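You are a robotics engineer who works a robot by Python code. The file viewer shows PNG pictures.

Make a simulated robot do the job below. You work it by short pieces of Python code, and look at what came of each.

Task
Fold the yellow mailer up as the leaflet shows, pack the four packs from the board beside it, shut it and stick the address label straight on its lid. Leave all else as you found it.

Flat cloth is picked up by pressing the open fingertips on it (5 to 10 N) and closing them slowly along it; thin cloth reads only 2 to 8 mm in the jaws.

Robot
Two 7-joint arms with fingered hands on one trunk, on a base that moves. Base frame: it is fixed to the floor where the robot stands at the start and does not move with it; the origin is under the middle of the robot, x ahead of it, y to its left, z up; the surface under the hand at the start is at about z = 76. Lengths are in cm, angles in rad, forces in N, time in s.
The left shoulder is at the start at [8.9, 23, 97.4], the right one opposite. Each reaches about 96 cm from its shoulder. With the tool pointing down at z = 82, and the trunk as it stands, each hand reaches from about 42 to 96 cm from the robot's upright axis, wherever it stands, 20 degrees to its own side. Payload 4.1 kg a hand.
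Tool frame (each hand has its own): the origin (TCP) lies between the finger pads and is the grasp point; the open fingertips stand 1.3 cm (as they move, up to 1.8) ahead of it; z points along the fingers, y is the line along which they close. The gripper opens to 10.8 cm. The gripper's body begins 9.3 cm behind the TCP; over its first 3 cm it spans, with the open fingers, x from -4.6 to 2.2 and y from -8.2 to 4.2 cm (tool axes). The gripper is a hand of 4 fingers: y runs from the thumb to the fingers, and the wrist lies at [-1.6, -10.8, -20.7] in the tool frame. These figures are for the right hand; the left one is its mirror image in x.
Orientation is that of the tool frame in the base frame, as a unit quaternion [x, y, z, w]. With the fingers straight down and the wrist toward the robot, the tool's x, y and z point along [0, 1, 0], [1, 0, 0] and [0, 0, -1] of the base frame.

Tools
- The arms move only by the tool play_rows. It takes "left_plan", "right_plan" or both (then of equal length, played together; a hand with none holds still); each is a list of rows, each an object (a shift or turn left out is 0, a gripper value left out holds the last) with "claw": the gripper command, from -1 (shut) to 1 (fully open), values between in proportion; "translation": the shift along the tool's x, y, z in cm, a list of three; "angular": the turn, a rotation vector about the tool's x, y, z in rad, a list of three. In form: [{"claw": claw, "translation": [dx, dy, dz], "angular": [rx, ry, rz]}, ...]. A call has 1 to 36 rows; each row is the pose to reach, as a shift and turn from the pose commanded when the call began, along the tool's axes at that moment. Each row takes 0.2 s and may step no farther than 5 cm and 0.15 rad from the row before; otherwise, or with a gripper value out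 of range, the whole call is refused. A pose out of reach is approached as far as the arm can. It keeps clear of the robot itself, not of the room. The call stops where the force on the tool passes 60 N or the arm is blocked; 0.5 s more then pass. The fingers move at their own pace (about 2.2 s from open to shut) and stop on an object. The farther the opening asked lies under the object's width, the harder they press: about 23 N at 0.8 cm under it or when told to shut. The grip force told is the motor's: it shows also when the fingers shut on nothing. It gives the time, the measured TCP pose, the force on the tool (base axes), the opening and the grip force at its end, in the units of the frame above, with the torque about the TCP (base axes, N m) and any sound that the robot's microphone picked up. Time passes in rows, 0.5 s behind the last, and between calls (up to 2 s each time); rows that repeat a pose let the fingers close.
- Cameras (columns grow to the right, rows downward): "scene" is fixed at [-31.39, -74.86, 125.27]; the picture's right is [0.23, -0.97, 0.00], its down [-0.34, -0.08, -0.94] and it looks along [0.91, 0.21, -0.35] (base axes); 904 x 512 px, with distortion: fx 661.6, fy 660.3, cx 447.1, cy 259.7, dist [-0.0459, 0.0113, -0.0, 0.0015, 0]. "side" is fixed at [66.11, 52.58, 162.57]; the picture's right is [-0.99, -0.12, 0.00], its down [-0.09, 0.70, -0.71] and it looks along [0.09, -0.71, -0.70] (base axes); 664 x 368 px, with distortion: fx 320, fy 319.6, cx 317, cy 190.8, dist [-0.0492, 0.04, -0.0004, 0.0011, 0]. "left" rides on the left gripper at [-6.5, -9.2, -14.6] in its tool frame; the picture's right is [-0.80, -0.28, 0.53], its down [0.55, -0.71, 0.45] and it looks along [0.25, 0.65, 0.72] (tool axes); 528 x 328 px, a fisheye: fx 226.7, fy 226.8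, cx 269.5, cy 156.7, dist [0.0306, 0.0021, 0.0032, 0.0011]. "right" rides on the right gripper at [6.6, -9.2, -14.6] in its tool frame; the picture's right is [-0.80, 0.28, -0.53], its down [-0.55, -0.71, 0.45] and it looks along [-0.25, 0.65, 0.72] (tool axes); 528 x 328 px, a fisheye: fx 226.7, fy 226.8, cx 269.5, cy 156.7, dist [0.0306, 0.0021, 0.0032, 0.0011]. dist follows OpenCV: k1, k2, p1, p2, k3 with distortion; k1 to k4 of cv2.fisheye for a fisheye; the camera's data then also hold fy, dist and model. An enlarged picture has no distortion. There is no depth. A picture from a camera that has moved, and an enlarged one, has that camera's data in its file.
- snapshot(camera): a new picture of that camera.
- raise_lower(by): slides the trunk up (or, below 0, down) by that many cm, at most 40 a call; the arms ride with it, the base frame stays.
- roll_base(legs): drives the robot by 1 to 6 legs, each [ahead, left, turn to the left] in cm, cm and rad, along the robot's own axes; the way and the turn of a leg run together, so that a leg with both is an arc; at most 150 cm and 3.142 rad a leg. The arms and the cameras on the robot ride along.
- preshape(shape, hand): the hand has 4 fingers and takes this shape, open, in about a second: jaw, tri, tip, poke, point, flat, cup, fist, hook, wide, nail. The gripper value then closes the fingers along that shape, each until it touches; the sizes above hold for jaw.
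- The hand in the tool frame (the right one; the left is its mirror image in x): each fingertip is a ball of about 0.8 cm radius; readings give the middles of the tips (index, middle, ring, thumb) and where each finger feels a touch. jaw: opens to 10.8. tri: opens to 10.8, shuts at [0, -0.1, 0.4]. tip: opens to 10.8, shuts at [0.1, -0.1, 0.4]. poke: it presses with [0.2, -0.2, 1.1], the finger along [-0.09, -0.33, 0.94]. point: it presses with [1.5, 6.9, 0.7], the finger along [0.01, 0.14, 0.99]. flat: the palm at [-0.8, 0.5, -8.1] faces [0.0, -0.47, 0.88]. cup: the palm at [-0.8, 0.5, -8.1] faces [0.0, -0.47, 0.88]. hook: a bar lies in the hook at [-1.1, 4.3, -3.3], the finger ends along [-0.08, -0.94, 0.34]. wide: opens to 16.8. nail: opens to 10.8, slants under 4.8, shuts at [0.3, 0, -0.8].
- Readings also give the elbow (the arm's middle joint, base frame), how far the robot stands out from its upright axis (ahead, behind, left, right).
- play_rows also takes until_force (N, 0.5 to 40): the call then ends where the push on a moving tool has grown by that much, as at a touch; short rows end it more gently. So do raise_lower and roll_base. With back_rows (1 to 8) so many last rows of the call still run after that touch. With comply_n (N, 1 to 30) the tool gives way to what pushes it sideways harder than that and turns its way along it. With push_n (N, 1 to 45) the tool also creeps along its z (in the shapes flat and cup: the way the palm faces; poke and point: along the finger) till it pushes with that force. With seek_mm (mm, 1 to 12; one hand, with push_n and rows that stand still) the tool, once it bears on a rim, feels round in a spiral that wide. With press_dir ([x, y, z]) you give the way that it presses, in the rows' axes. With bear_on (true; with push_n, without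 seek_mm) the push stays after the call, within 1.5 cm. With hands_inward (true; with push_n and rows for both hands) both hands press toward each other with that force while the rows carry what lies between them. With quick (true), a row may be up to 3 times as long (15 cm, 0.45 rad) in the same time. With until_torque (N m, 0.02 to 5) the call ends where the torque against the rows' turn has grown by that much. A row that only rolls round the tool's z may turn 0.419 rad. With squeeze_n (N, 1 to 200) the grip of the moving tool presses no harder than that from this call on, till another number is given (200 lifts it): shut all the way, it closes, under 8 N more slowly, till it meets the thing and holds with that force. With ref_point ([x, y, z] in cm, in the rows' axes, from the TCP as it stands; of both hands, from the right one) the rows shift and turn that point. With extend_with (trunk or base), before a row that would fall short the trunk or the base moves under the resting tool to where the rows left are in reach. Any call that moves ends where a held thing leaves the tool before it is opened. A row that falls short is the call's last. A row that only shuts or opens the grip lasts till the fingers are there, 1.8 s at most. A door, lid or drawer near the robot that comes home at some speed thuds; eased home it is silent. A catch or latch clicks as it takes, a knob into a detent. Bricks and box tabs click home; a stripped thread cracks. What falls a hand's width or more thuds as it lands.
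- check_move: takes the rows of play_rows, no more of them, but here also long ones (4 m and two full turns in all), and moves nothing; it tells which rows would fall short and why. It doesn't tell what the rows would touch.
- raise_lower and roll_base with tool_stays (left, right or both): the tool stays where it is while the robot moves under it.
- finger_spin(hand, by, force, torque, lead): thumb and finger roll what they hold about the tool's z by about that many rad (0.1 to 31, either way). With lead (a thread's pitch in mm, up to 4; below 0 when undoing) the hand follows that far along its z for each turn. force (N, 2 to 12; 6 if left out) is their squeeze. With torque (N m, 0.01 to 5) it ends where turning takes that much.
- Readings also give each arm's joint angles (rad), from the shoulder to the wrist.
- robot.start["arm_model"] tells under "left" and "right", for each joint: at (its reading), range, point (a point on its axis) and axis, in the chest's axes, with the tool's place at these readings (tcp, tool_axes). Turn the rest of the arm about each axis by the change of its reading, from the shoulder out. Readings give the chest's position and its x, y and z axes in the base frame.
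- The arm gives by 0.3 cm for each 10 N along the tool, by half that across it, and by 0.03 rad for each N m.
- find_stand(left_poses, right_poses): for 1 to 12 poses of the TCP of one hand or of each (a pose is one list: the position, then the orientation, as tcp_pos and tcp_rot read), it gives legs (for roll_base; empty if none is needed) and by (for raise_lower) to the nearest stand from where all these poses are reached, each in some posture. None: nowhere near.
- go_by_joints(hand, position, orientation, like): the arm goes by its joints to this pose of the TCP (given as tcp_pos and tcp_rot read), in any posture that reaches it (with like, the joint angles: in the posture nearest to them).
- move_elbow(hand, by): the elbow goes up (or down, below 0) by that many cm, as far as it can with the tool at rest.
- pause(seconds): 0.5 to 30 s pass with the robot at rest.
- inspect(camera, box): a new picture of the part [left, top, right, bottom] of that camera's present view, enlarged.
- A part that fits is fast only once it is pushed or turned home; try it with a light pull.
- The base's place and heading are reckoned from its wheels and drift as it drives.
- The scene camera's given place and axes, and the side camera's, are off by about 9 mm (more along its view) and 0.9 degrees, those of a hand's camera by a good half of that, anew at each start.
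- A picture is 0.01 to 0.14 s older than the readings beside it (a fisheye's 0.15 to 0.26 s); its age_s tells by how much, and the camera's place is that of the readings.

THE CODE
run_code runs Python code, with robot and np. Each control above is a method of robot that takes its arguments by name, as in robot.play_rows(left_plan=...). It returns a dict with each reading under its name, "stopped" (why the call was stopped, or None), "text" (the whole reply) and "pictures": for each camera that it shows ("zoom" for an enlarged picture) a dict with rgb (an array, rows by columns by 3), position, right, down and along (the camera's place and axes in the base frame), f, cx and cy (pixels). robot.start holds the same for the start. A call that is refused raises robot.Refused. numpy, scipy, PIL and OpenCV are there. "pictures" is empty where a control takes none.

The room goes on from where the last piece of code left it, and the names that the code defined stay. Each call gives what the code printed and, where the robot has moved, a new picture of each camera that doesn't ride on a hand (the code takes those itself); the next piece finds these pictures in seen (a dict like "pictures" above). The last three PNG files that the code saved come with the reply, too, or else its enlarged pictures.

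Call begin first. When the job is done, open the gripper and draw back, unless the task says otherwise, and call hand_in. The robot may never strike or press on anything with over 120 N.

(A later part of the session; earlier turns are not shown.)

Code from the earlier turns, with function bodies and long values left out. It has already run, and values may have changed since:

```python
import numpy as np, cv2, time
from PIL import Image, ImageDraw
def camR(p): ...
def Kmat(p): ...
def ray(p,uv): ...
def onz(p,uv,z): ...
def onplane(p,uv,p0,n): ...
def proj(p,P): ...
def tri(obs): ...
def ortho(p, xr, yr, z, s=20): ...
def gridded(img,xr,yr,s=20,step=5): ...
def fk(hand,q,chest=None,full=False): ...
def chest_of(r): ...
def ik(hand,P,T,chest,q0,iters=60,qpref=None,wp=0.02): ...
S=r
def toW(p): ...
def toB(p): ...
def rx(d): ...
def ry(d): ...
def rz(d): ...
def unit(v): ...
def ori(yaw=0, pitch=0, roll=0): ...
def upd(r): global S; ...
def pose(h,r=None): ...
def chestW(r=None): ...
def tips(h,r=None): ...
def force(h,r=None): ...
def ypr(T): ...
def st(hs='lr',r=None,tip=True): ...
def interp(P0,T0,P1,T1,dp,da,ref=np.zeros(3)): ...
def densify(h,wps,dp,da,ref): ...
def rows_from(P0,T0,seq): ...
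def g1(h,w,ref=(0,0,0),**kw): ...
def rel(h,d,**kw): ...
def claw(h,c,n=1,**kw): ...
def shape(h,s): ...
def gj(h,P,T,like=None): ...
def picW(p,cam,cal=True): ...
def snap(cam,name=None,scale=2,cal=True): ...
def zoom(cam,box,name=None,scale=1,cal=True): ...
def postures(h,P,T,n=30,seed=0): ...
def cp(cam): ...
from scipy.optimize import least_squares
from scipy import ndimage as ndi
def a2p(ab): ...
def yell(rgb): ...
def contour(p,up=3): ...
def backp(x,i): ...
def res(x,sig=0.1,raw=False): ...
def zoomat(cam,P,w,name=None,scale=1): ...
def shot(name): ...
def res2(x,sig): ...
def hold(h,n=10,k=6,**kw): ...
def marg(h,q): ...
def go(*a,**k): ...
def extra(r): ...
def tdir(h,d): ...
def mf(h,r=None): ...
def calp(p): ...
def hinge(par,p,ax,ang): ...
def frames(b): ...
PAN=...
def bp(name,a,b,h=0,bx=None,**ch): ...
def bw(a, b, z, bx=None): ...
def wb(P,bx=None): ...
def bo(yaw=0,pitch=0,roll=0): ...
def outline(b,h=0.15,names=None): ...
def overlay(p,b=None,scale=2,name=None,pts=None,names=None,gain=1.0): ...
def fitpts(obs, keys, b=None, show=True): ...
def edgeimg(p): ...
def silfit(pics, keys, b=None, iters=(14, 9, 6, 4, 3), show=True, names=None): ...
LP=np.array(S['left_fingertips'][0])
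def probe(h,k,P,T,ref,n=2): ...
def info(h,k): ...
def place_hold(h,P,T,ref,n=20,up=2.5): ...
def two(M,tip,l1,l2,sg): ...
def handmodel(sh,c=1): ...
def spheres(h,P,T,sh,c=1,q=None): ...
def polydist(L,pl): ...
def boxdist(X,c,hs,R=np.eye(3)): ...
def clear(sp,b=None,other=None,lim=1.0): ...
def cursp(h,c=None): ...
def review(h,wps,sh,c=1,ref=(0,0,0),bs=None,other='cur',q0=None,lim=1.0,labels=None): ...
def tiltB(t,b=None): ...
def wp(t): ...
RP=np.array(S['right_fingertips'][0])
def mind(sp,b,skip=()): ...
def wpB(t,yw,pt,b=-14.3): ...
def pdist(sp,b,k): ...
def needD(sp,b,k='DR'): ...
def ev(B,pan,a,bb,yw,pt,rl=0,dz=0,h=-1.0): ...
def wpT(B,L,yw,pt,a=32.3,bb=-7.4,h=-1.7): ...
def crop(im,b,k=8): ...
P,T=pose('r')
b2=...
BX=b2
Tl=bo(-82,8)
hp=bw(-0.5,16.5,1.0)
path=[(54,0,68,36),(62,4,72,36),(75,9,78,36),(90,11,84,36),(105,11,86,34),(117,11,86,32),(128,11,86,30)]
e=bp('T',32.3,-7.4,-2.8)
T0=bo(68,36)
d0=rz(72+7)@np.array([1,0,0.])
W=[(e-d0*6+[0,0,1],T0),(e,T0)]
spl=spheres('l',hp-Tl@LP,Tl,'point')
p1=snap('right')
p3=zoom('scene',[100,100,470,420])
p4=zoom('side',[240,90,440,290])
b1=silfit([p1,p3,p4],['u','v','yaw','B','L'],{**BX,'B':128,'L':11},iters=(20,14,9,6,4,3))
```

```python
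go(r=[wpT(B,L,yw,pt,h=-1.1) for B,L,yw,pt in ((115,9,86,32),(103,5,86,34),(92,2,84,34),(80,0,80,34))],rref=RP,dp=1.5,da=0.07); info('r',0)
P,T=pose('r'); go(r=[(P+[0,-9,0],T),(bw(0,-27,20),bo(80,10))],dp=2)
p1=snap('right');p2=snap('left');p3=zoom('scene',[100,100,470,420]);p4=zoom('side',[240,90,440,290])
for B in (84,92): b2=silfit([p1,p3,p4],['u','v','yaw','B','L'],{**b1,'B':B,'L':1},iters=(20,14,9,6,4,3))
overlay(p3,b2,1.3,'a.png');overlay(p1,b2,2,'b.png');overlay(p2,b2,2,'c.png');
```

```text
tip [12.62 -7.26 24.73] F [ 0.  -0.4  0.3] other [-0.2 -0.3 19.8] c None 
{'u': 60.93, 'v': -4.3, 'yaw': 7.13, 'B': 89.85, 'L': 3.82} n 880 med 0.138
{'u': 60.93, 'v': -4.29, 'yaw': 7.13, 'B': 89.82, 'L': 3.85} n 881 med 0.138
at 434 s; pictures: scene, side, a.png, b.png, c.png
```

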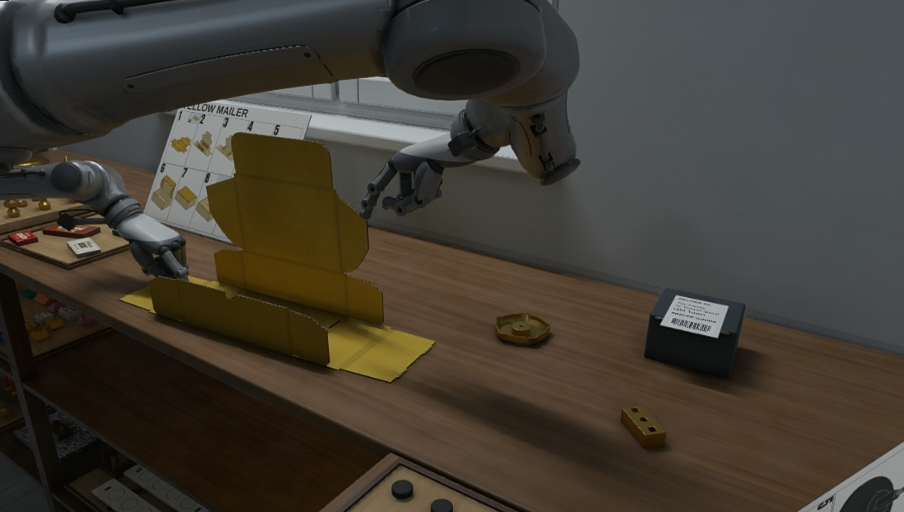

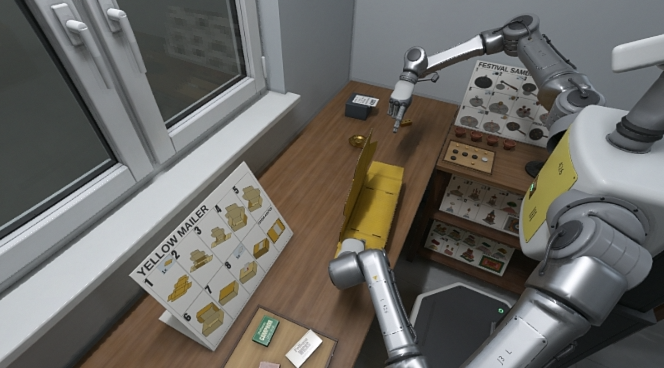

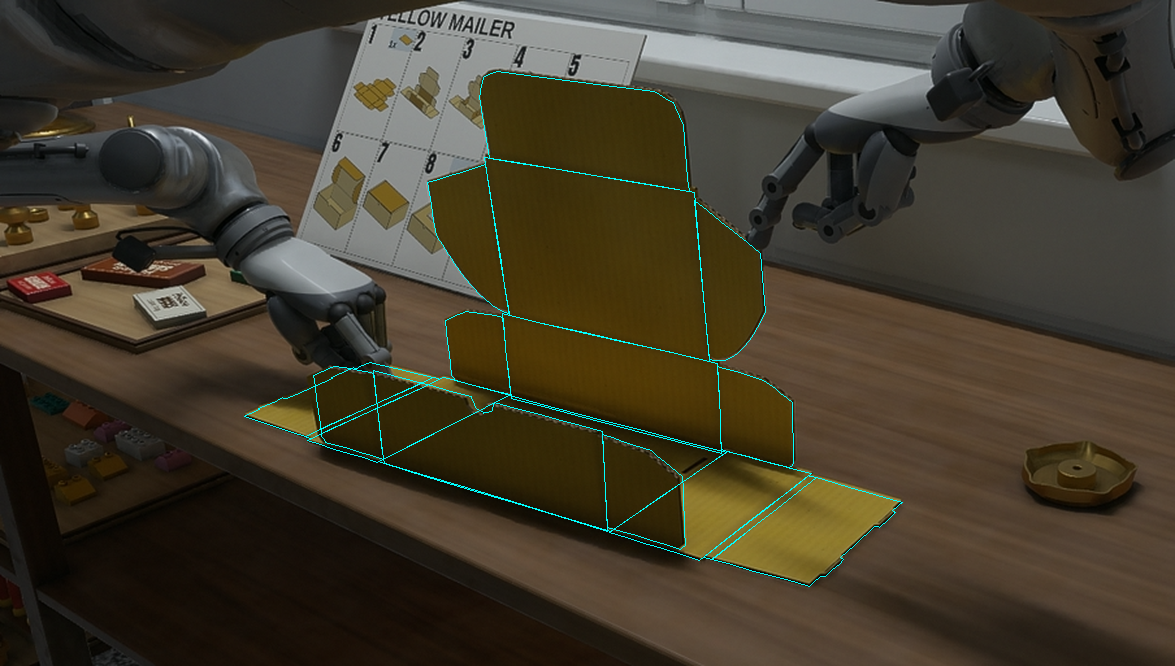

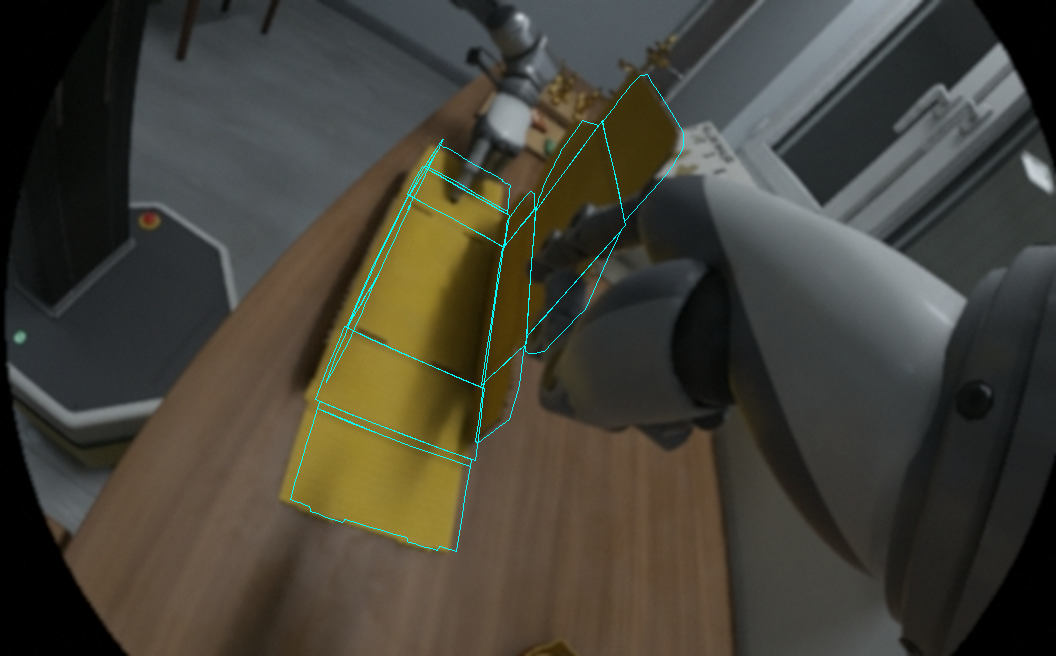

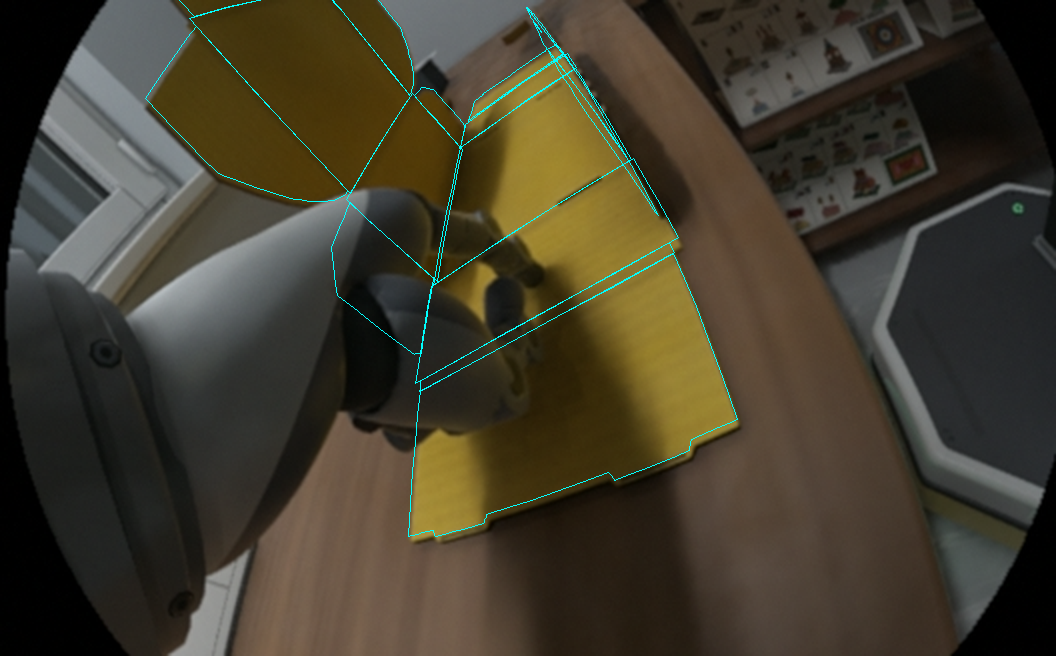

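```python
BX=b2; BX.update(F=90)
Tl=bo(-80,4); hp=bw(-1.8,2.0,1.0)
review('l',[(hp,Tl)],'point',ref=LP,lim=1.5)
spl=spheres('l',hp-Tl@LP,Tl,'point',1,ik('left',hp-Tl@LP,Tl,chestW(),S['left_joint angles'])[0])
def wpE(pan,phi,yw,pt,r=5.5,z=3.2,h=-1.0):
    sa=-1 if pan[1]=='F' else 1; sb=1 if pan[2]=='L' else -1
    return (bp(pan,sa*(7.12+z),sb*(10.97+r),h,**{pan:phi}),bo(-sb*yw,pt))
pB=[(-12,92,18),(0,92,18),(25,90,15),(50,85,12),(75,75,10),(100,65,8),(124,60,5)]
pF=[(-12,55,10),(0,55,10),(25,60,10),(50,65,10),(75,70,8),(100,75,5),(124,78,5)]
print('back'); review('r',[wpE('EBR',*p) for p in pB],'point',ref=RP,bs=[{**BX,'EBR':max(0,p[0])} for p in pB],labels=[p[0] for p in pB],other=spl);
print('front'); review('r',[wpE('EFR',*p) for p in pF],'point',ref=RP,bs=[{**BX,'EBR':86,'EFR':max(0,p[0])} for p in pF],labels=[p[0] for p in pF],other=spl);
```

```text
0 ok m0.39 j4 q6 -1.1 ez91 base:idx3 -0.1 | table:idx3 0.2
back
-12 ok m0.64 j4 q6 1.4 ez105 
0 ok m0.67 j6 q6 1.3 ez105 EBR:idx3 0.1,idx2 0.1
25 ok m0.82 j6 q6 1.2 ez106 EBR:idx3 0.1,idx2 0.4
50 ok m1.01 j6 q6 1.0 ez108 EBR:idx3 0.1,idx2 0.6
75 ok m1.03 j4 q6 0.7 ez109 EBR:idx3 0.1,idx2 0.7
100 ok m0.85 j4 q6 0.5 ez111 DR:palm 0.7,ring1 0.7 | EBR:idx3 0.0,idx2 0.7
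124 ok m0.78 j4 q6 0.3 ez114 DR:ring1 0.2,palm 0.4 | EBR:idx3 0.0,idx2 0.6
front
-12 ok m0.47 j4 q6 0.2 ez115 
0 ok m0.51 j4 q6 0.2 ez115 EFR:idx3 0.0,idx2 0.4
25 ok m0.63 j4 q6 0.3 ez114 EFR:idx3 0.0,idx2 0.6
50 ok m0.74 j4 q6 0.4 ez113 EFR:idx3 0.0,idx2 0.7
75 ok m0.81 j4 q6 0.5 ez112 EFR:idx3 0.0,idx2 0.7
100 ok m0.85 j4 q6 0.6 ez113 EFR:idx3 0.0,idx2 0.5
124 ok m0.85 j4 q6 0.6 ez112 EBR:mid2 0.5,mid1 0.5 | EFR:idx3 0.1,idx2 0.4
at 434 s; pictures: none, as the robot has not moved
```

```python
rel('l',[0,0,2.2]); place_hold('l',hp,Tl,LP,18,up=2)
pB=[(-12,92,18),(0,92,18),(25,90,15),(50,83,12),(75,70,10),(100,58,8),(124,50,5)]
w0=wpE('EBR',*pB[0])
W=[(w0[0]+rz(7)@[0,-7,9],w0[1]),(w0[0]+rz(7)@[0,-5,1],w0[1]),w0]
review('r',W+[wpE('EBR',*p) for p in pB[-2:]],'point',ref=RP,bs=[BX]*3+[{**BX,'EBR':p[0]} for p in pB[-2:]]);
go(r=W,rref=RP,dp=1.5); info('r',0)
go(r=[wpE('EBR',*p) for p in pB[1:4]],rref=RP,dp=0.6,da=0.06,hold=2); info('r',0)
go(r=[wpE('EBR',*p) for p in pB[4:]],rref=RP,dp=0.6,da=0.06,hold=2); info('r',0)
p1=snap('right');p2=snap('left');overlay(p1,{**BX,'EBR':124},2,'a.png',gain=1.3)
go(r=[wpE('EBR',*p) for p in [(100,58,8),(80,68,10),(62,72,10)]],rref=RP,dp=1)
P,T=pose('r'); go(r=[(P+rz(7)@[-1,-3,3],T),(bw(-4,-24,14),bo(70,10))],dp=1.5)
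p1=snap('right');p2=snap('left');p3=zoom('scene',[100,100,470,420]);p4=zoom('side',[240,90,440,290])
overlay(p1,{**BX,'EBR':86},2,'b.png',gain=1.3);overlay(p4,{**BX,'EBR':86},2,'c.png');
```

```text
hold [-1.68  1.85  0.72] [-1.7  5.6 18. ]
0 ok m0.48 j6 q6 1.5 ez110 
1 ok m0.46 j4 q6 1.5 ez104 
2 ok m0.64 j6 q6 1.4 ez104 
3 ok m0.76 j4 q6 0.3 ez113 EBR:idx3 0.0,idx2 0.7
4 ok m0.53 j3 q6 0.0 ez119 EBR:idx3 0.0,idx2 0.6
tip [  9.42 -16.02   3.37] F [-0.4  0.5  0.5] other [-0.5  1.8 17.4] c None 
tip [  3.49 -15.4    3.07] F [ 0.9 -0.4 -0.5] other [-1.   1.4 17.4] c [-0.47  0.72 -0.41] 
tip [ 1.93 -8.8   3.51] F [-0.1 -0.9  0.1] other [-0.7  1.5 17.9] c [-0.06  0.73 -0.11]
at 458 s; pictures: scene, side, a.png, b.png, c.png
```

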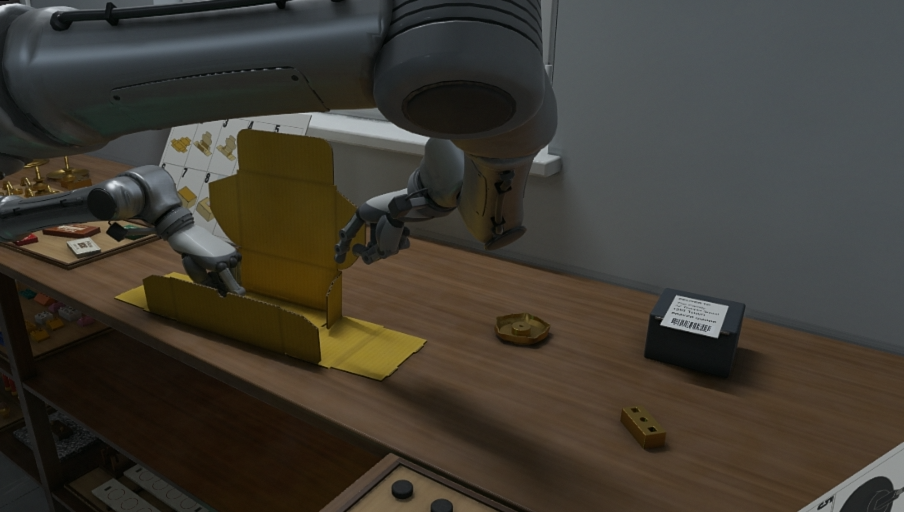

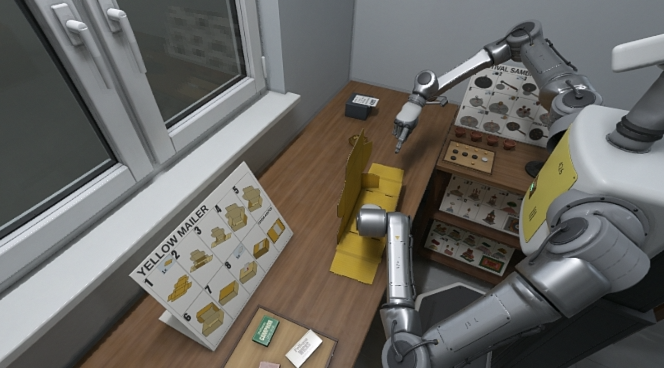

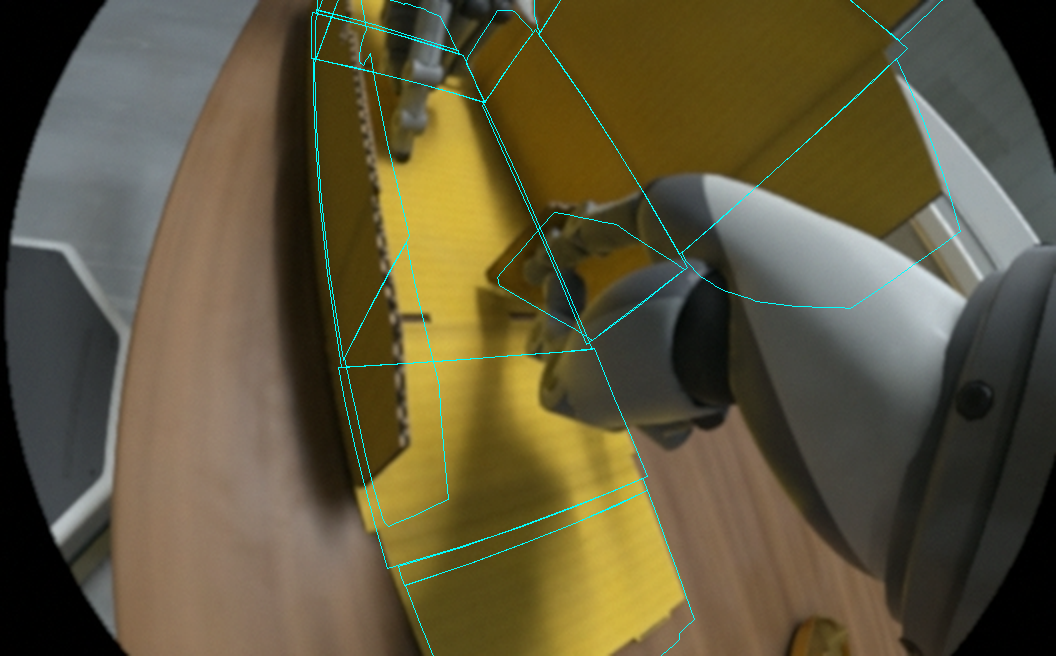

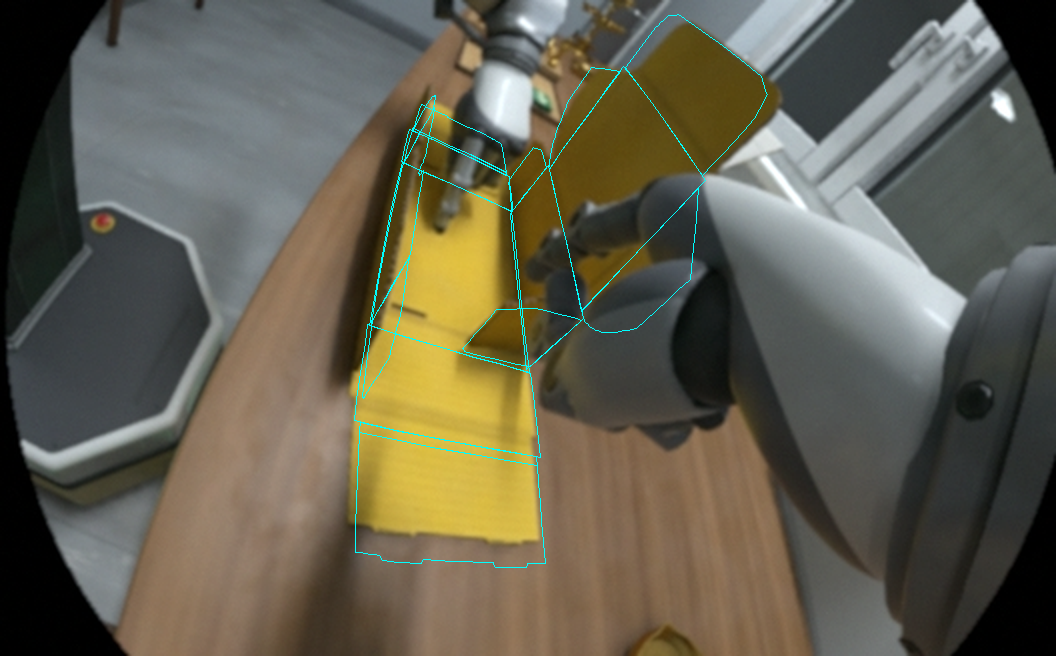

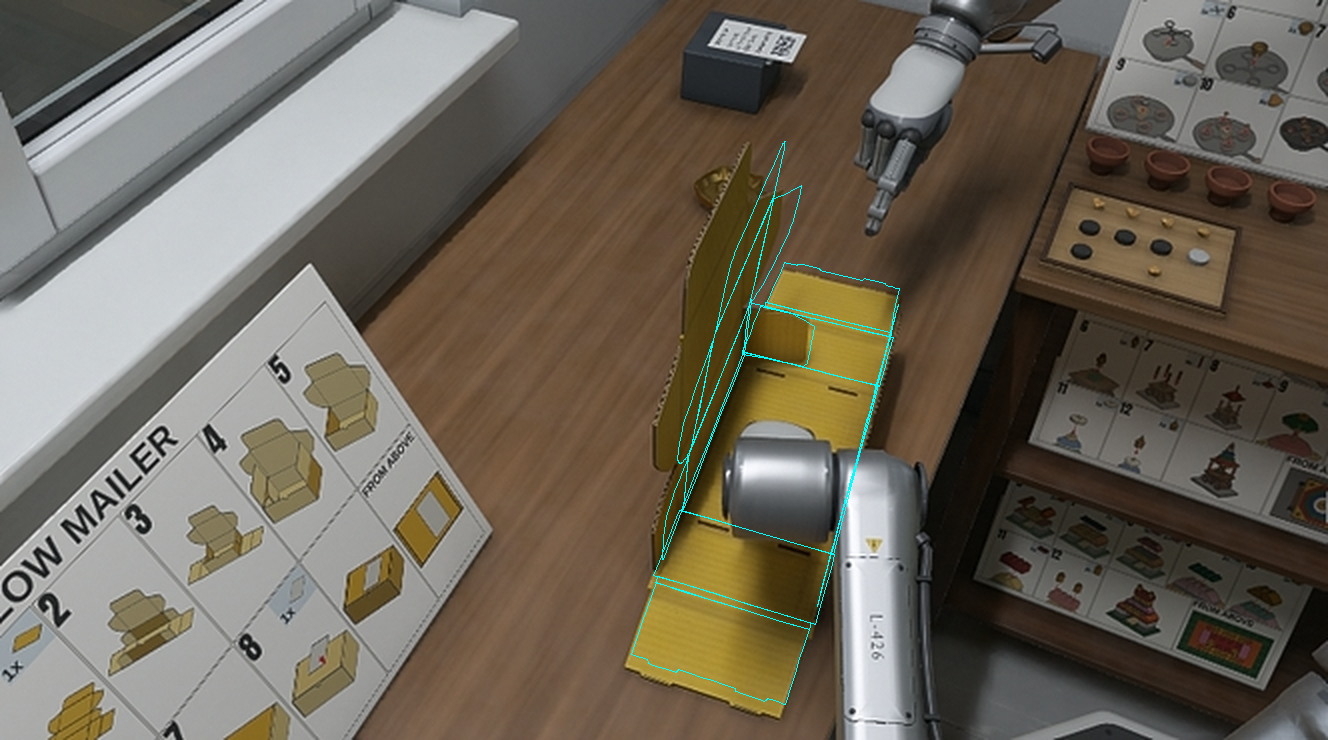

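```python
lib6 = r'''
def inpoly(L,pl):
    pl=np.array(pl,float);A=pl;d=np.roll(pl,-1,0)-A;B=A+d;y=L[:,1:2]
    return (((A[:,1]>y)!=(B[:,1]>y))&(L[:,0:1]<A[:,0]+(y-A[:,1])*d[:,0]/np.where(d[:,1]==0,1e-9,d[:,1]))).sum(1)%2==1
def visible(o,X,fr,own=None,occ=()):
    v=np.ones(len(X),bool)
    for k,pl in PAN.items():
        if k==own: continue
        R,t=fr[k];a=(o-t)@R;b=(X-t)@R;dz=b[:,2]-a[2];s=-a[2]/np.where(np.abs(dz)<1e-9,1e-9,dz);H=a+(b-a)*s[:,None]
        L=np.linalg.norm(b-a,axis=1)
        v&=~((s>0)&((1-s)*L>0.5)&inpoly(H,pl))
    for C,Rr,_ in occ:
        d=X-o;L=np.linalg.norm(d,axis=1);d=d/L[:,None];c=C-o;t=d@c.T
        e=np.sqrt(np.maximum((c*c).sum(1)[None]-t*t,0))
        v&=~((t>3)&(t<L[:,None])&(e<Rr[None]+0.4)).any(1)
    return v
SLOTS=[[(sa*2.3,sb*10.67),(sa*5.2,sb*10.67)] for sa in(1,-1) for sb in(1,-1)]
HINGED={'base':[0,1,2,3],'F':[0],'B':[0,2],'L':[0,2],'T':[0]}
def samples():
    out={}
    for k,pl in PAN.items():
        pl=np.array(pl,float);L=[];D=[];Hh=[]
        area=np.sum(pl[:,0]*np.roll(pl[:,1],-1)-np.roll(pl[:,0],-1)*pl[:,1])
        for i in range(len(pl)):
            A,B_=pl[i],pl[(i+1)%len(pl)];n=int(np.linalg.norm(B_-A)/0.55)
            for j in range(n):
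                e=unit(B_-A);L.append(np.r_[A+(B_-A)*(j+.5)/n,0]);D.append(np.r_[e,0]);Hh.append(np.r_[e[1],-e[0],0]*np.sign(area))
        L,D,Hh=map(np.array,(L,D,Hh))
        free=np.ones(len(L),bool)
        for k2,p2 in PAN.items():
            if k2!=k: free&=~inpoly(L+Hh*0.05,p2)
        out[k]=(L,D,Hh,free)
    return out
SMP=samples()
def colf(p):
    f=np.log(p['rgb'].astype(np.float32)+8);s=0.9 if 'fish' in str(p.get('model','')) else 0.8
    return cv2.GaussianBlur(np.dstack([f[...,1],1.3*(f[...,1]-f[...,2])]),(0,0),s)
def edgefit(pics,keys,b=None,iters=(1.2,0.8,0.5,0.35,0.25),show=True,names=None,shift=True,occ=None,prior=0.004):
    b=dict(b or BX);Fs=[colf(p) for p in pics];sh=np.zeros((len(pics),3));x00=np.array([b[k] for k in keys],float)
    occ=[cursp('l'),cursp('r')] if occ is None else occ
    for rng in iters:
        fr=frames(b);G=[]
        for pi,(p,Fi) in enumerate(zip(pics,Fs)):
            H,W=Fi.shape[:2];o=p['position']+sh[pi]
            for k,(L,D,Hh,free) in SMP.items():
                if (names and k not in names) or len(L)==0: continue
                R,t=fr[k];v=(o-(L@R.T+t))@R;v/=np.linalg.norm(v,axis=1)[:,None]
                Ls=L.copy();Ls[:,2]=0.15*np.sign(v[:,2])
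                X=Ls@R.T+t;ok=visible(o,X,fr,k,occ)&((X-o)@p['along']>3)
                Xo=(Ls+Hh*0.5)@R.T+t
                ok&=free|(visible(o,o+(Xo-o)*1.6,fr,None)&(np.abs(v[:,2])>0.25))
                Ls[~free,2]=0; Ls[~free]+=Hh[~free]*0.12
                X=Ls@R.T+t
                q=proj(p,X-sh[pi]);ok&=(q[:,0]>4)&(q[:,0]<W-5)&(q[:,1]>4)&(q[:,1]<H-5)
                if 'fish' in str(p.get('model','')): ok&=np.hypot(q[:,0]-p['cx'],q[:,1]-p['cy'])<255
                if ok.sum()<2: continue
                Ls,X,q=Ls[ok],X[ok],q[ok];tq=proj(p,X+0.05*D[ok]@R.T-sh[pi])-q;tq/=np.linalg.norm(tq,axis=1)[:,None]+1e-9;n=np.c_[-tq[:,1],tq[:,0]]
                pc=p['f']/np.linalg.norm(X-o,axis=1);w=np.maximum(2.5,rng*pc);s=np.linspace(-1,1,41)[None]*w[:,None]
                g=0
                for c in range(2):
                    def smp(ds): return sum(ndi.map_coordinates(Fi[...,c],[q[:,1:2]+(s+ds)*n[:,1:2]+e*tq[:,1:2],q[:,0:1]+(s+ds)*n[:,0:1]+e*tq[:,0:1]],order=1,mode='nearest') for e in(-1.5,0,1.5))/3
                    g=g+(smp(0.5)-smp(-0.5))**2
                g=np.sqrt(g);j=np.argmax(np.sqrt(g)*np.exp(-0.6*(s/w[:,None])**2),1);I=np.arange(len(j))
                good=(g[I,j]>0.035)&(j>1)&(j<39)
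                if good.sum()>1: G.append((pi,k,Ls[good],(q+s[I,j][:,None]*n)[good],n[good],pc[good]))
        nk=len(keys);sw=np.array([{'scene':4,'side':4}.get(p['cam'],1.6) for p in pics])
        def f(x):
            fr=frames({**b,**dict(zip(keys,x[:nk]))});d=x[nk:].reshape(-1,3) if shift else sh
            r=np.concatenate([((proj(pics[pi],L@fr[k][0].T+fr[k][1]-d[pi])-q)*n).sum(1)/pc for pi,k,L,q,n,pc in G])
            c=0.25*rng+0.02;r=np.sign(r)*c*np.sqrt(np.log1p((r/c)**2))
            return np.r_[r,(x[:nk]-x00)*prior,(d*sw[:,None]*0.2).ravel()]
        x0=np.r_[[b[k] for k in keys],sh.ravel() if shift else []]
        s_=least_squares(f,x0,max_nfev=12);b.update(dict(zip(keys,[float(v) for v in s_.x[:nk]])))
        if shift: sh=s_.x[nk:].reshape(-1,3)
    if show: print({k:round(b[k],2) for k in keys},'n',sum(len(g[2]) for g in G),'med %.3f'%np.median(np.abs(s_.fun)),'cam shifts',{p['cam']:d.round(2).tolist() for p,d in zip(pics,sh)})
    global SHIFT; SHIFT={id(p):d for p,d in zip(pics,sh)}
    return b
SHIFT={}
def ov(p,b=None,scale=2,gain=1.0,pts=None,name=None,crop=None):
    b=b or BX;sh=SHIFT.get(id(p),np.zeros(3));fr=frames(b)
    im=Image.fromarray(np.clip(p['rgb']*float(gain),0,255).astype(np.uint8)).resize((int(p['rgb'].shape[1]*scale),int(p['rgb'].shape[0]*scale)),Image.LANCZOS);d=ImageDraw.Draw(im)
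    for k,pl in PAN.items():
        pl=np.array(pl,float);L=np.vstack([np.linspace(pl[i],pl[(i+1)%len(pl)],max(2,int(np.linalg.norm(pl[i]-pl[(i+1)%len(pl)])/0.35))) for i in range(len(pl))])
        R,t=fr[k];X=np.c_[L,np.full(len(L),0.15*np.sign((p['position']-t)@R[:,2]))]@R.T+t
        X=X[visible(p['position']+sh,X,fr,k)&((X-p['position'])@p['along']>1)]
        if len(X):
            for q in (proj(p,X-sh)+0.5)*scale-0.5: d.ellipse([q[0]-.8,q[1]-.8,q[0]+.8,q[1]+.8],fill=(0,255,255))
    if pts is not None:
        for q in (proj(p,pts)+0.5)*scale-0.5: d.ellipse([q[0]-2,q[1]-2,q[0]+2,q[1]+2],fill=(255,0,0))
    if name: im.save(name)
    return im
def look(sb=(100,100,470,420),db=(260,110,440,290)):
    global p1,p2,p3,p4
    p1=snap('right');p2=snap('left');p3=zoom('scene',sb);p4=zoom('side',db); return [p1,p2,p3,p4]
def show4(b=None,pics=None,draw=True):
    a,c,e,g=pics or (p1,p2,p3,p4)
    def one(p,s,gn): return np.array(ov(p,b,s,gn)) if draw else np.array(Image.fromarray(np.clip(p['rgb']*gn,0,255).astype(np.uint8)).resize((int(p['rgb'].shape[1]*s),int(p['rgb'].shape[0]*s)),Image.LANCZOS))
    Image.fromarray(np.hstack([one(c,1.85,1.3),one(a,1.85,1.3)])).save('a.png')
    A=one(e,1.1,1.5);B=one(g,1.5,1.1);h=min(len(A),len(B));Image.fromarray(np.hstack([A[:h],B[:h]])).save('b.png')
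'''
open('lib6.py','w').write(lib6); exec(lib6)
pics=look()
b0=silfit([p1,p3,p4],['u','v','yaw','B','L'],{**BX,'EBR':86,'v':BX['v']+1,'B':86,'L':0},iters=(20,14,9,6,4,3))
t0=time.time();b1=edgefit(pics,['u','v','yaw','F','B','L','EBR','DR','DL','EFR','EFL','EBL'],b0);print(time.time()-t0)
show4(b1)
```

```text
{'u': 60.68, 'v': -2.88, 'yaw': 7.07, 'B': 85.16, 'L': 2.6} n 923 med 0.102
{'u': 60.69, 'v': -2.82, 'yaw': 6.88, 'F': 88.12, 'B': 84.41, 'L': 3.53, 'EBR': 74.95, 'DR': 14.64, 'DL': -0.14, 'EFR': 1.03, 'EFL': -0.35, 'EBL': -0.9} n 1464 med 0.036 cam shifts {'right': [0.46, -0.01, -0.26], 'left': [-0.06, -0.07, 0.22], 'scene': [-0.07, 0.08, -0.12], 'side': [0.01, -0.07, -0.12]}
5.657503604888916
at 458 s; pictures: a.png, b.png
```

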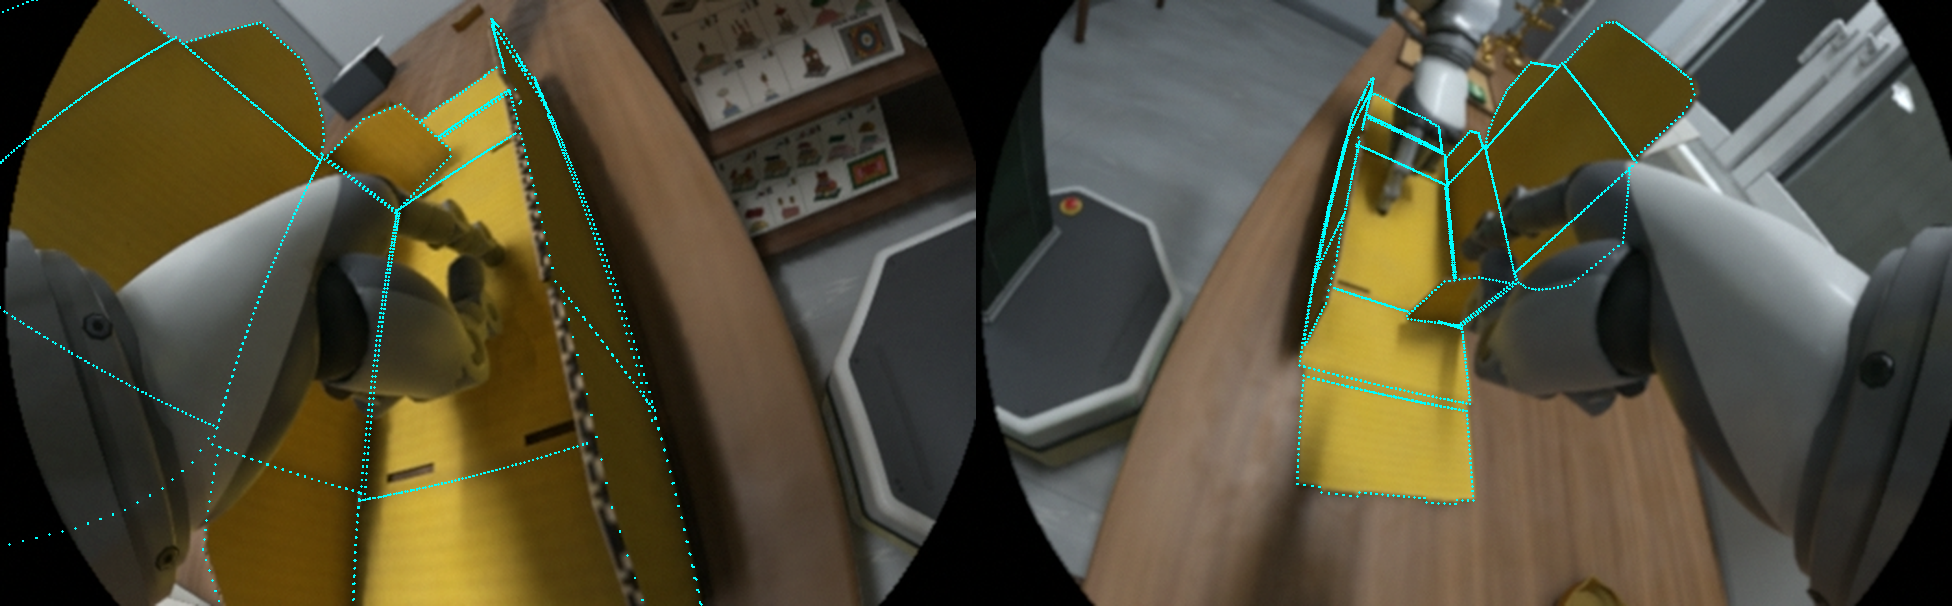

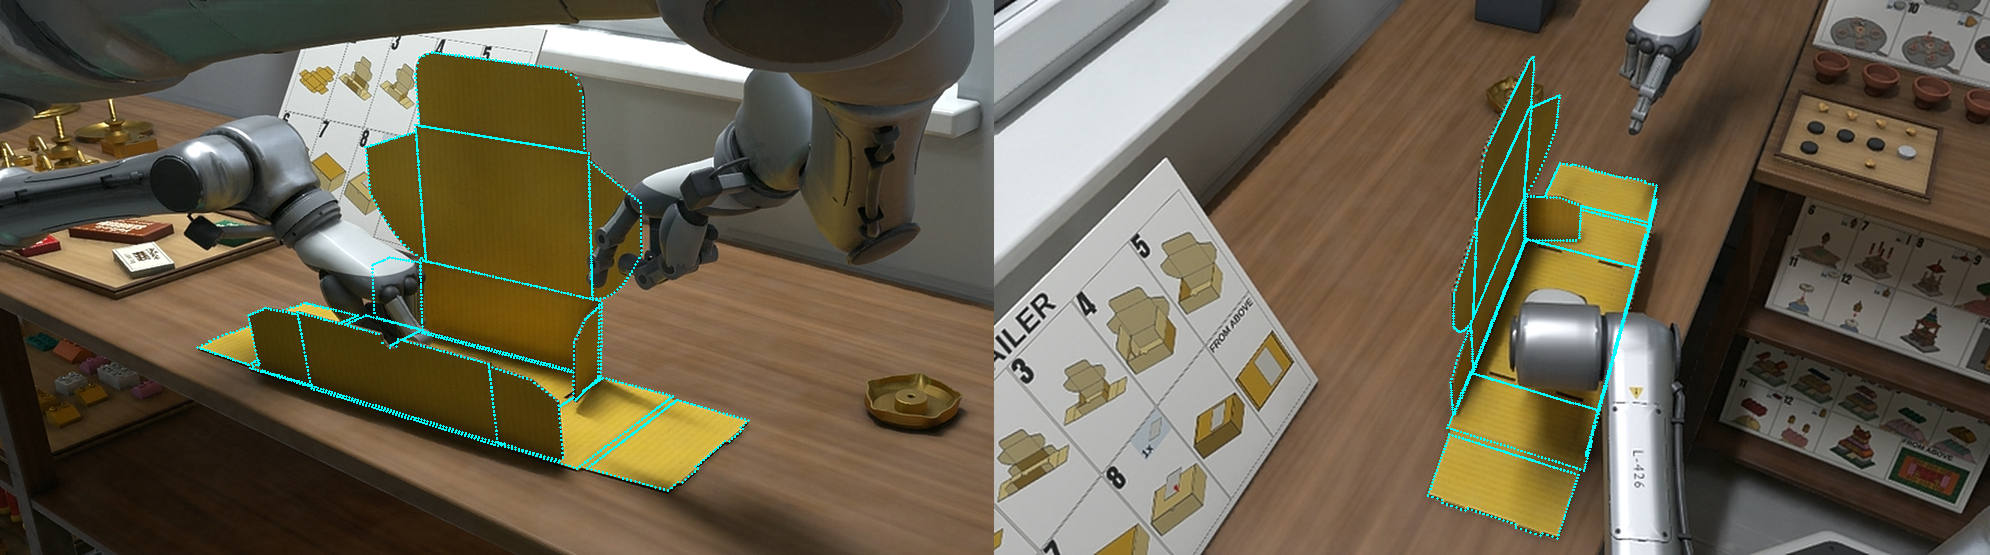

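```python
BX=b1
for i in range(2):
    upd(robot.pause(seconds=30))
    pics=look(); b1=edgefit(pics,['u','v','yaw','F','B','L','EBR','DR'],BX,iters=(0.8,0.5,0.35,0.25))
st('l'); print(clear(cursp('l'),b1,lim=3)); show4(b1,draw=False)
```

```text
{'u': 60.71, 'v': -2.81, 'yaw': 6.84, 'F': 88.04, 'B': 84.22, 'L': 3.78, 'EBR': 74.7, 'DR': 14.78} n 1465 med 0.037 cam shifts {'right': [0.22, 0.03, 0.02], 'left': [-0.03, -0.07, 0.17], 'scene': [-0.06, 0.08, -0.13], 'side': [0.02, -0.08, -0.15]}
{'u': 60.7, 'v': -2.8, 'yaw': 6.82, 'F': 88.14, 'B': 84.15, 'L': 3.83, 'EBR': 74.65, 'DR': 14.76} n 1462 med 0.035 cam shifts {'right': [0.19, -0.03, 0.1], 'left': [-0.04, -0.1, 0.33], 'scene': [-0.05, 0.1, -0.13], 'side': [0.02, -0.08, -0.16]}
l P [58.3   4.08 76.05] ypr [-72.9   6.4  -0.2] F [ 0.8 -0.7 17. ] w 10.39 gf 0.1 point q [ 0.51  0.68 -0.87  2.12  0.91 -1.04 -0.09] elb [36. 44. 90.]
   tips [[58.86, -2.74, 77.02], [58.91, 5.78, 82.08], [60.35, 6.52, 82.72], [58.16, 0.81, 79.4]]
   >> None ['left_mean force: [-0.22, 0.53, 17.84]', 'left_touch: [[-1.85, 7.1, 0.48], -, -, -]', 'right_mean force: [-0.04, -0.04, -0.02]']
base:idx3 -0.4,idx2 1.7 | F:th1 2.8 | EFL:th1 2.9 | table:idx3 -0.1,idx2 2.0
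at 518 s; pictures: scene, side, a.png, b.png
```

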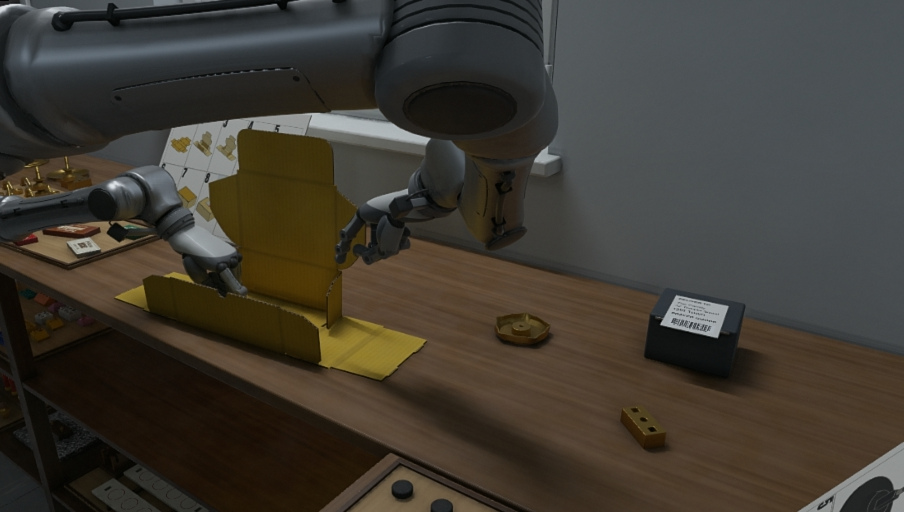

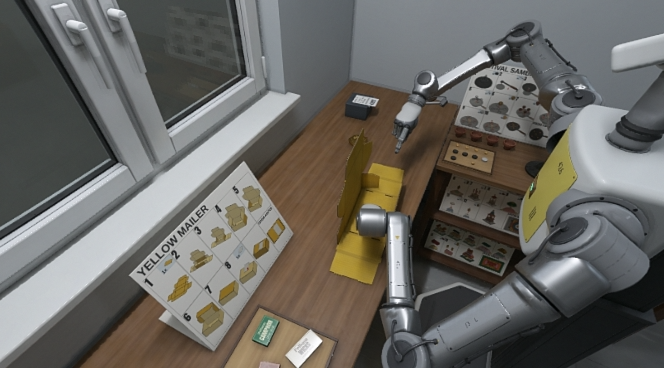

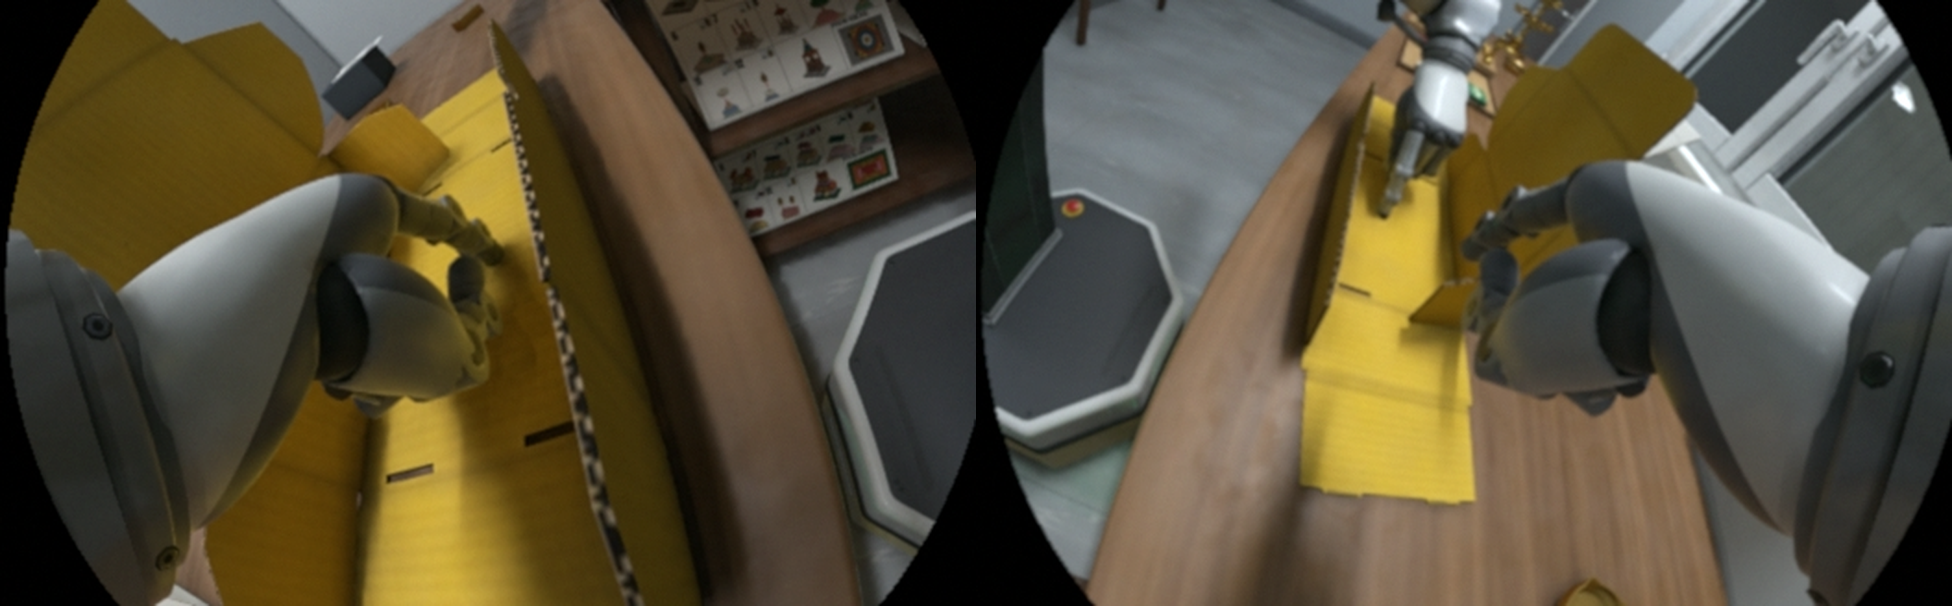

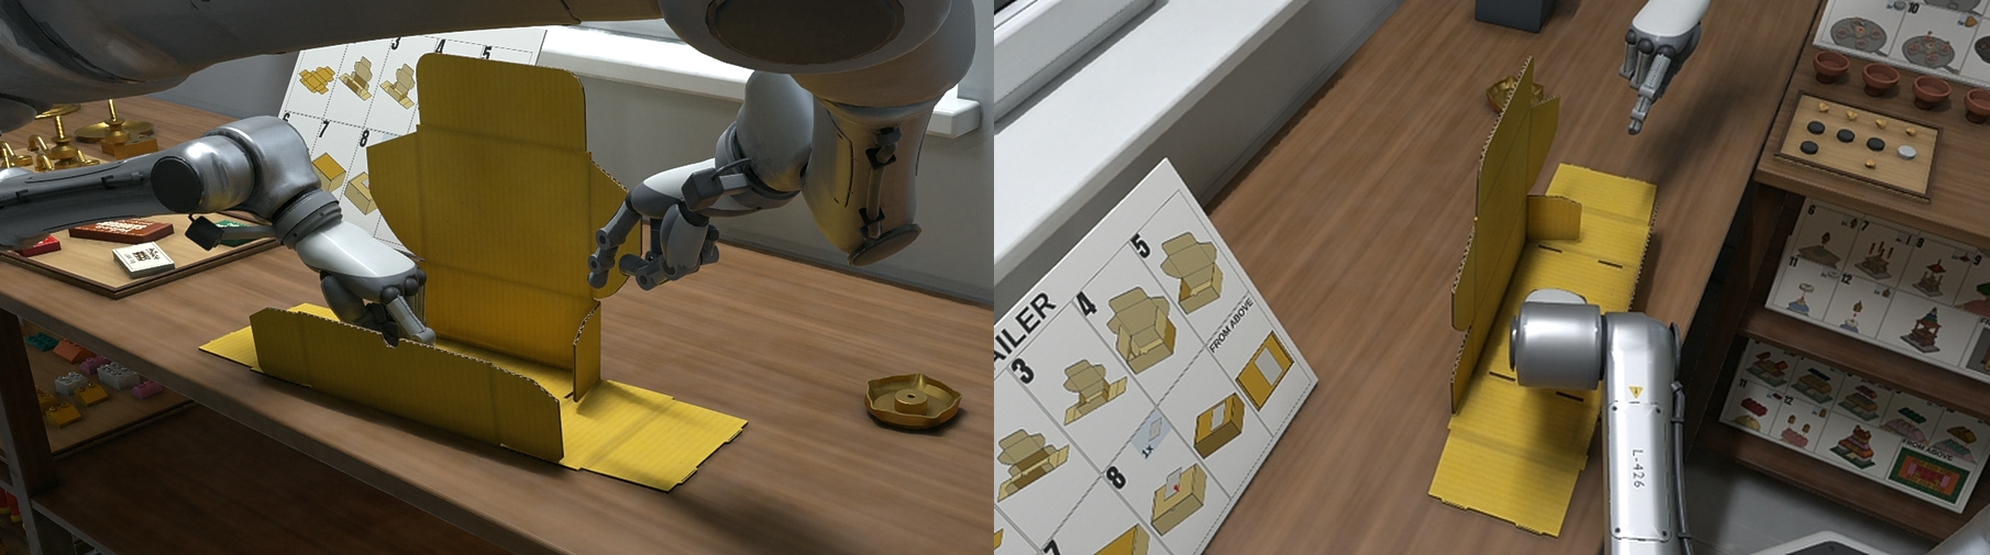

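```python
BX=b1
pB=[(60,70,10),(80,66,10),(100,58,8),(115,52,5),(126,50,5)]
w0=wpE('EBR',*pB[0])
W=[(w0[0]+rz(7)@[-1,-3,4],w0[1]),w0]
review('r',W+[wpE('EBR',*p) for p in pB[-2:]],'point',ref=RP,bs=[BX]*2+[{**BX,'EBR':p[0]} for p in pB[-2:]]);
go(r=W,rref=RP,dp=1.5)
go(r=[wpE('EBR',*p) for p in pB[1:]],rref=RP,dp=0.6,da=0.06,hold=3); info('r',0)
go(r=[wpE('EBR',*p) for p in [(100,58,8),(80,68,10),(66,72,10)]],rref=RP,dp=1)
BX['EBR']=86
pF=[(-12,50,10),(0,52,10),(25,58,10),(50,63,10),(75,68,8),(100,70,5),(115,70,5),(126,70,5)]
w0=wpE('EFR',*pF[0]);P,T=pose('r')
W=[(tips('r')[0]+rz(7)@[-1,-3,7],T),(w0[0]+rz(7)@[-0.5,-1,8],w0[1]),w0]
review('r',W+[wpE('EFR',*p) for p in pF[-2:]],'point',ref=RP,bs=[BX]*3+[{**BX,'EFR':p[0]} for p in pF[-2:]]);
go(r=W,rref=RP,dp=1.5); info('r',0)
go(r=[wpE('EFR',*p) for p in pF[1:5]],rref=RP,dp=0.6,da=0.06,hold=2); info('r',0)
go(r=[wpE('EFR',*p) for p in pF[5:]],rref=RP,dp=0.6,da=0.06,hold=3); info('r',0)
go(r=[wpE('EFR',*p) for p in [(100,70,8),(80,70,10),(66,70,10)]],rref=RP,dp=1)
P,T=pose('r'); go(r=[(P+rz(7)@[0,-3,3],T),(bw(-3,-24,14),bo(70,10))],dp=1.5)
pics=look(); b1=edgefit(pics,['u','v','yaw','F','B','L','EBR','EFR','DR'],{**BX,'EFR':86}); show4(b1)
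```

```text
0 ok m0.90 j4 q6 0.6 ez115 
1 ok m0.95 j4 q6 0.6 ez112 
2 ok m0.51 j3 q6 0.0 ez119 EBR:idx3 0.0,idx2 0.7
3 ok m0.43 j3 q6 -0.1 ez120 EBR:idx3 0.0,idx2 0.7
tip [ 2.23 -8.76  3.62] F [ 0.2 -1.4  0.2] other [ 0.4 -0.6 17.3] c [ 0.56  0.53 -0.29] 
0 ok m0.88 j4 q6 0.7 ez117 
1 ok m0.31 j4 q6 0.1 ez122 
2 ok m0.42 j4 q6 0.0 ez115 
3 ok m0.73 j4 q6 0.4 ez115 EFR:idx3 0.1,idx2 0.5
4 ok m0.72 j4 q6 0.4 ez115 EFR:idx3 0.1,idx2 0.4
tip [ -9.17 -15.95   3.12] F [-1.  -0.2  0.6] other [ 0.3 -0.5 17.8] c None 
tip [ -2.02 -13.48   3.7 ] F [-0.7 -1.2  0.1] other [-0.5  0.5 18.1] c [ 0.18  0.74 -0.09] 
tip [-2.12 -8.47  3.7 ] F [ 0.2 -0.9  0.1] other [-0.2  0.4 18.7] c [-0.3   0.76 -0.65] 
{'u': 60.74, 'v': -2.86, 'yaw': 6.86, 'F': 88.44, 'B': 81.92, 'L': 3.29, 'EBR': 85.11, 'EFR': 85.34, 'DR': 14.79} n 1503 med 0.034 cam shifts {'right': [0.09, 0.0, -0.26], 'left': [0.1, 0.0, 0.25], 'scene': [-0.02, 0.02, -0.12], 'side': [-0.01, -0.02, 0.01]}
at 543 s; pictures: scene, side, a.png, b.png
```

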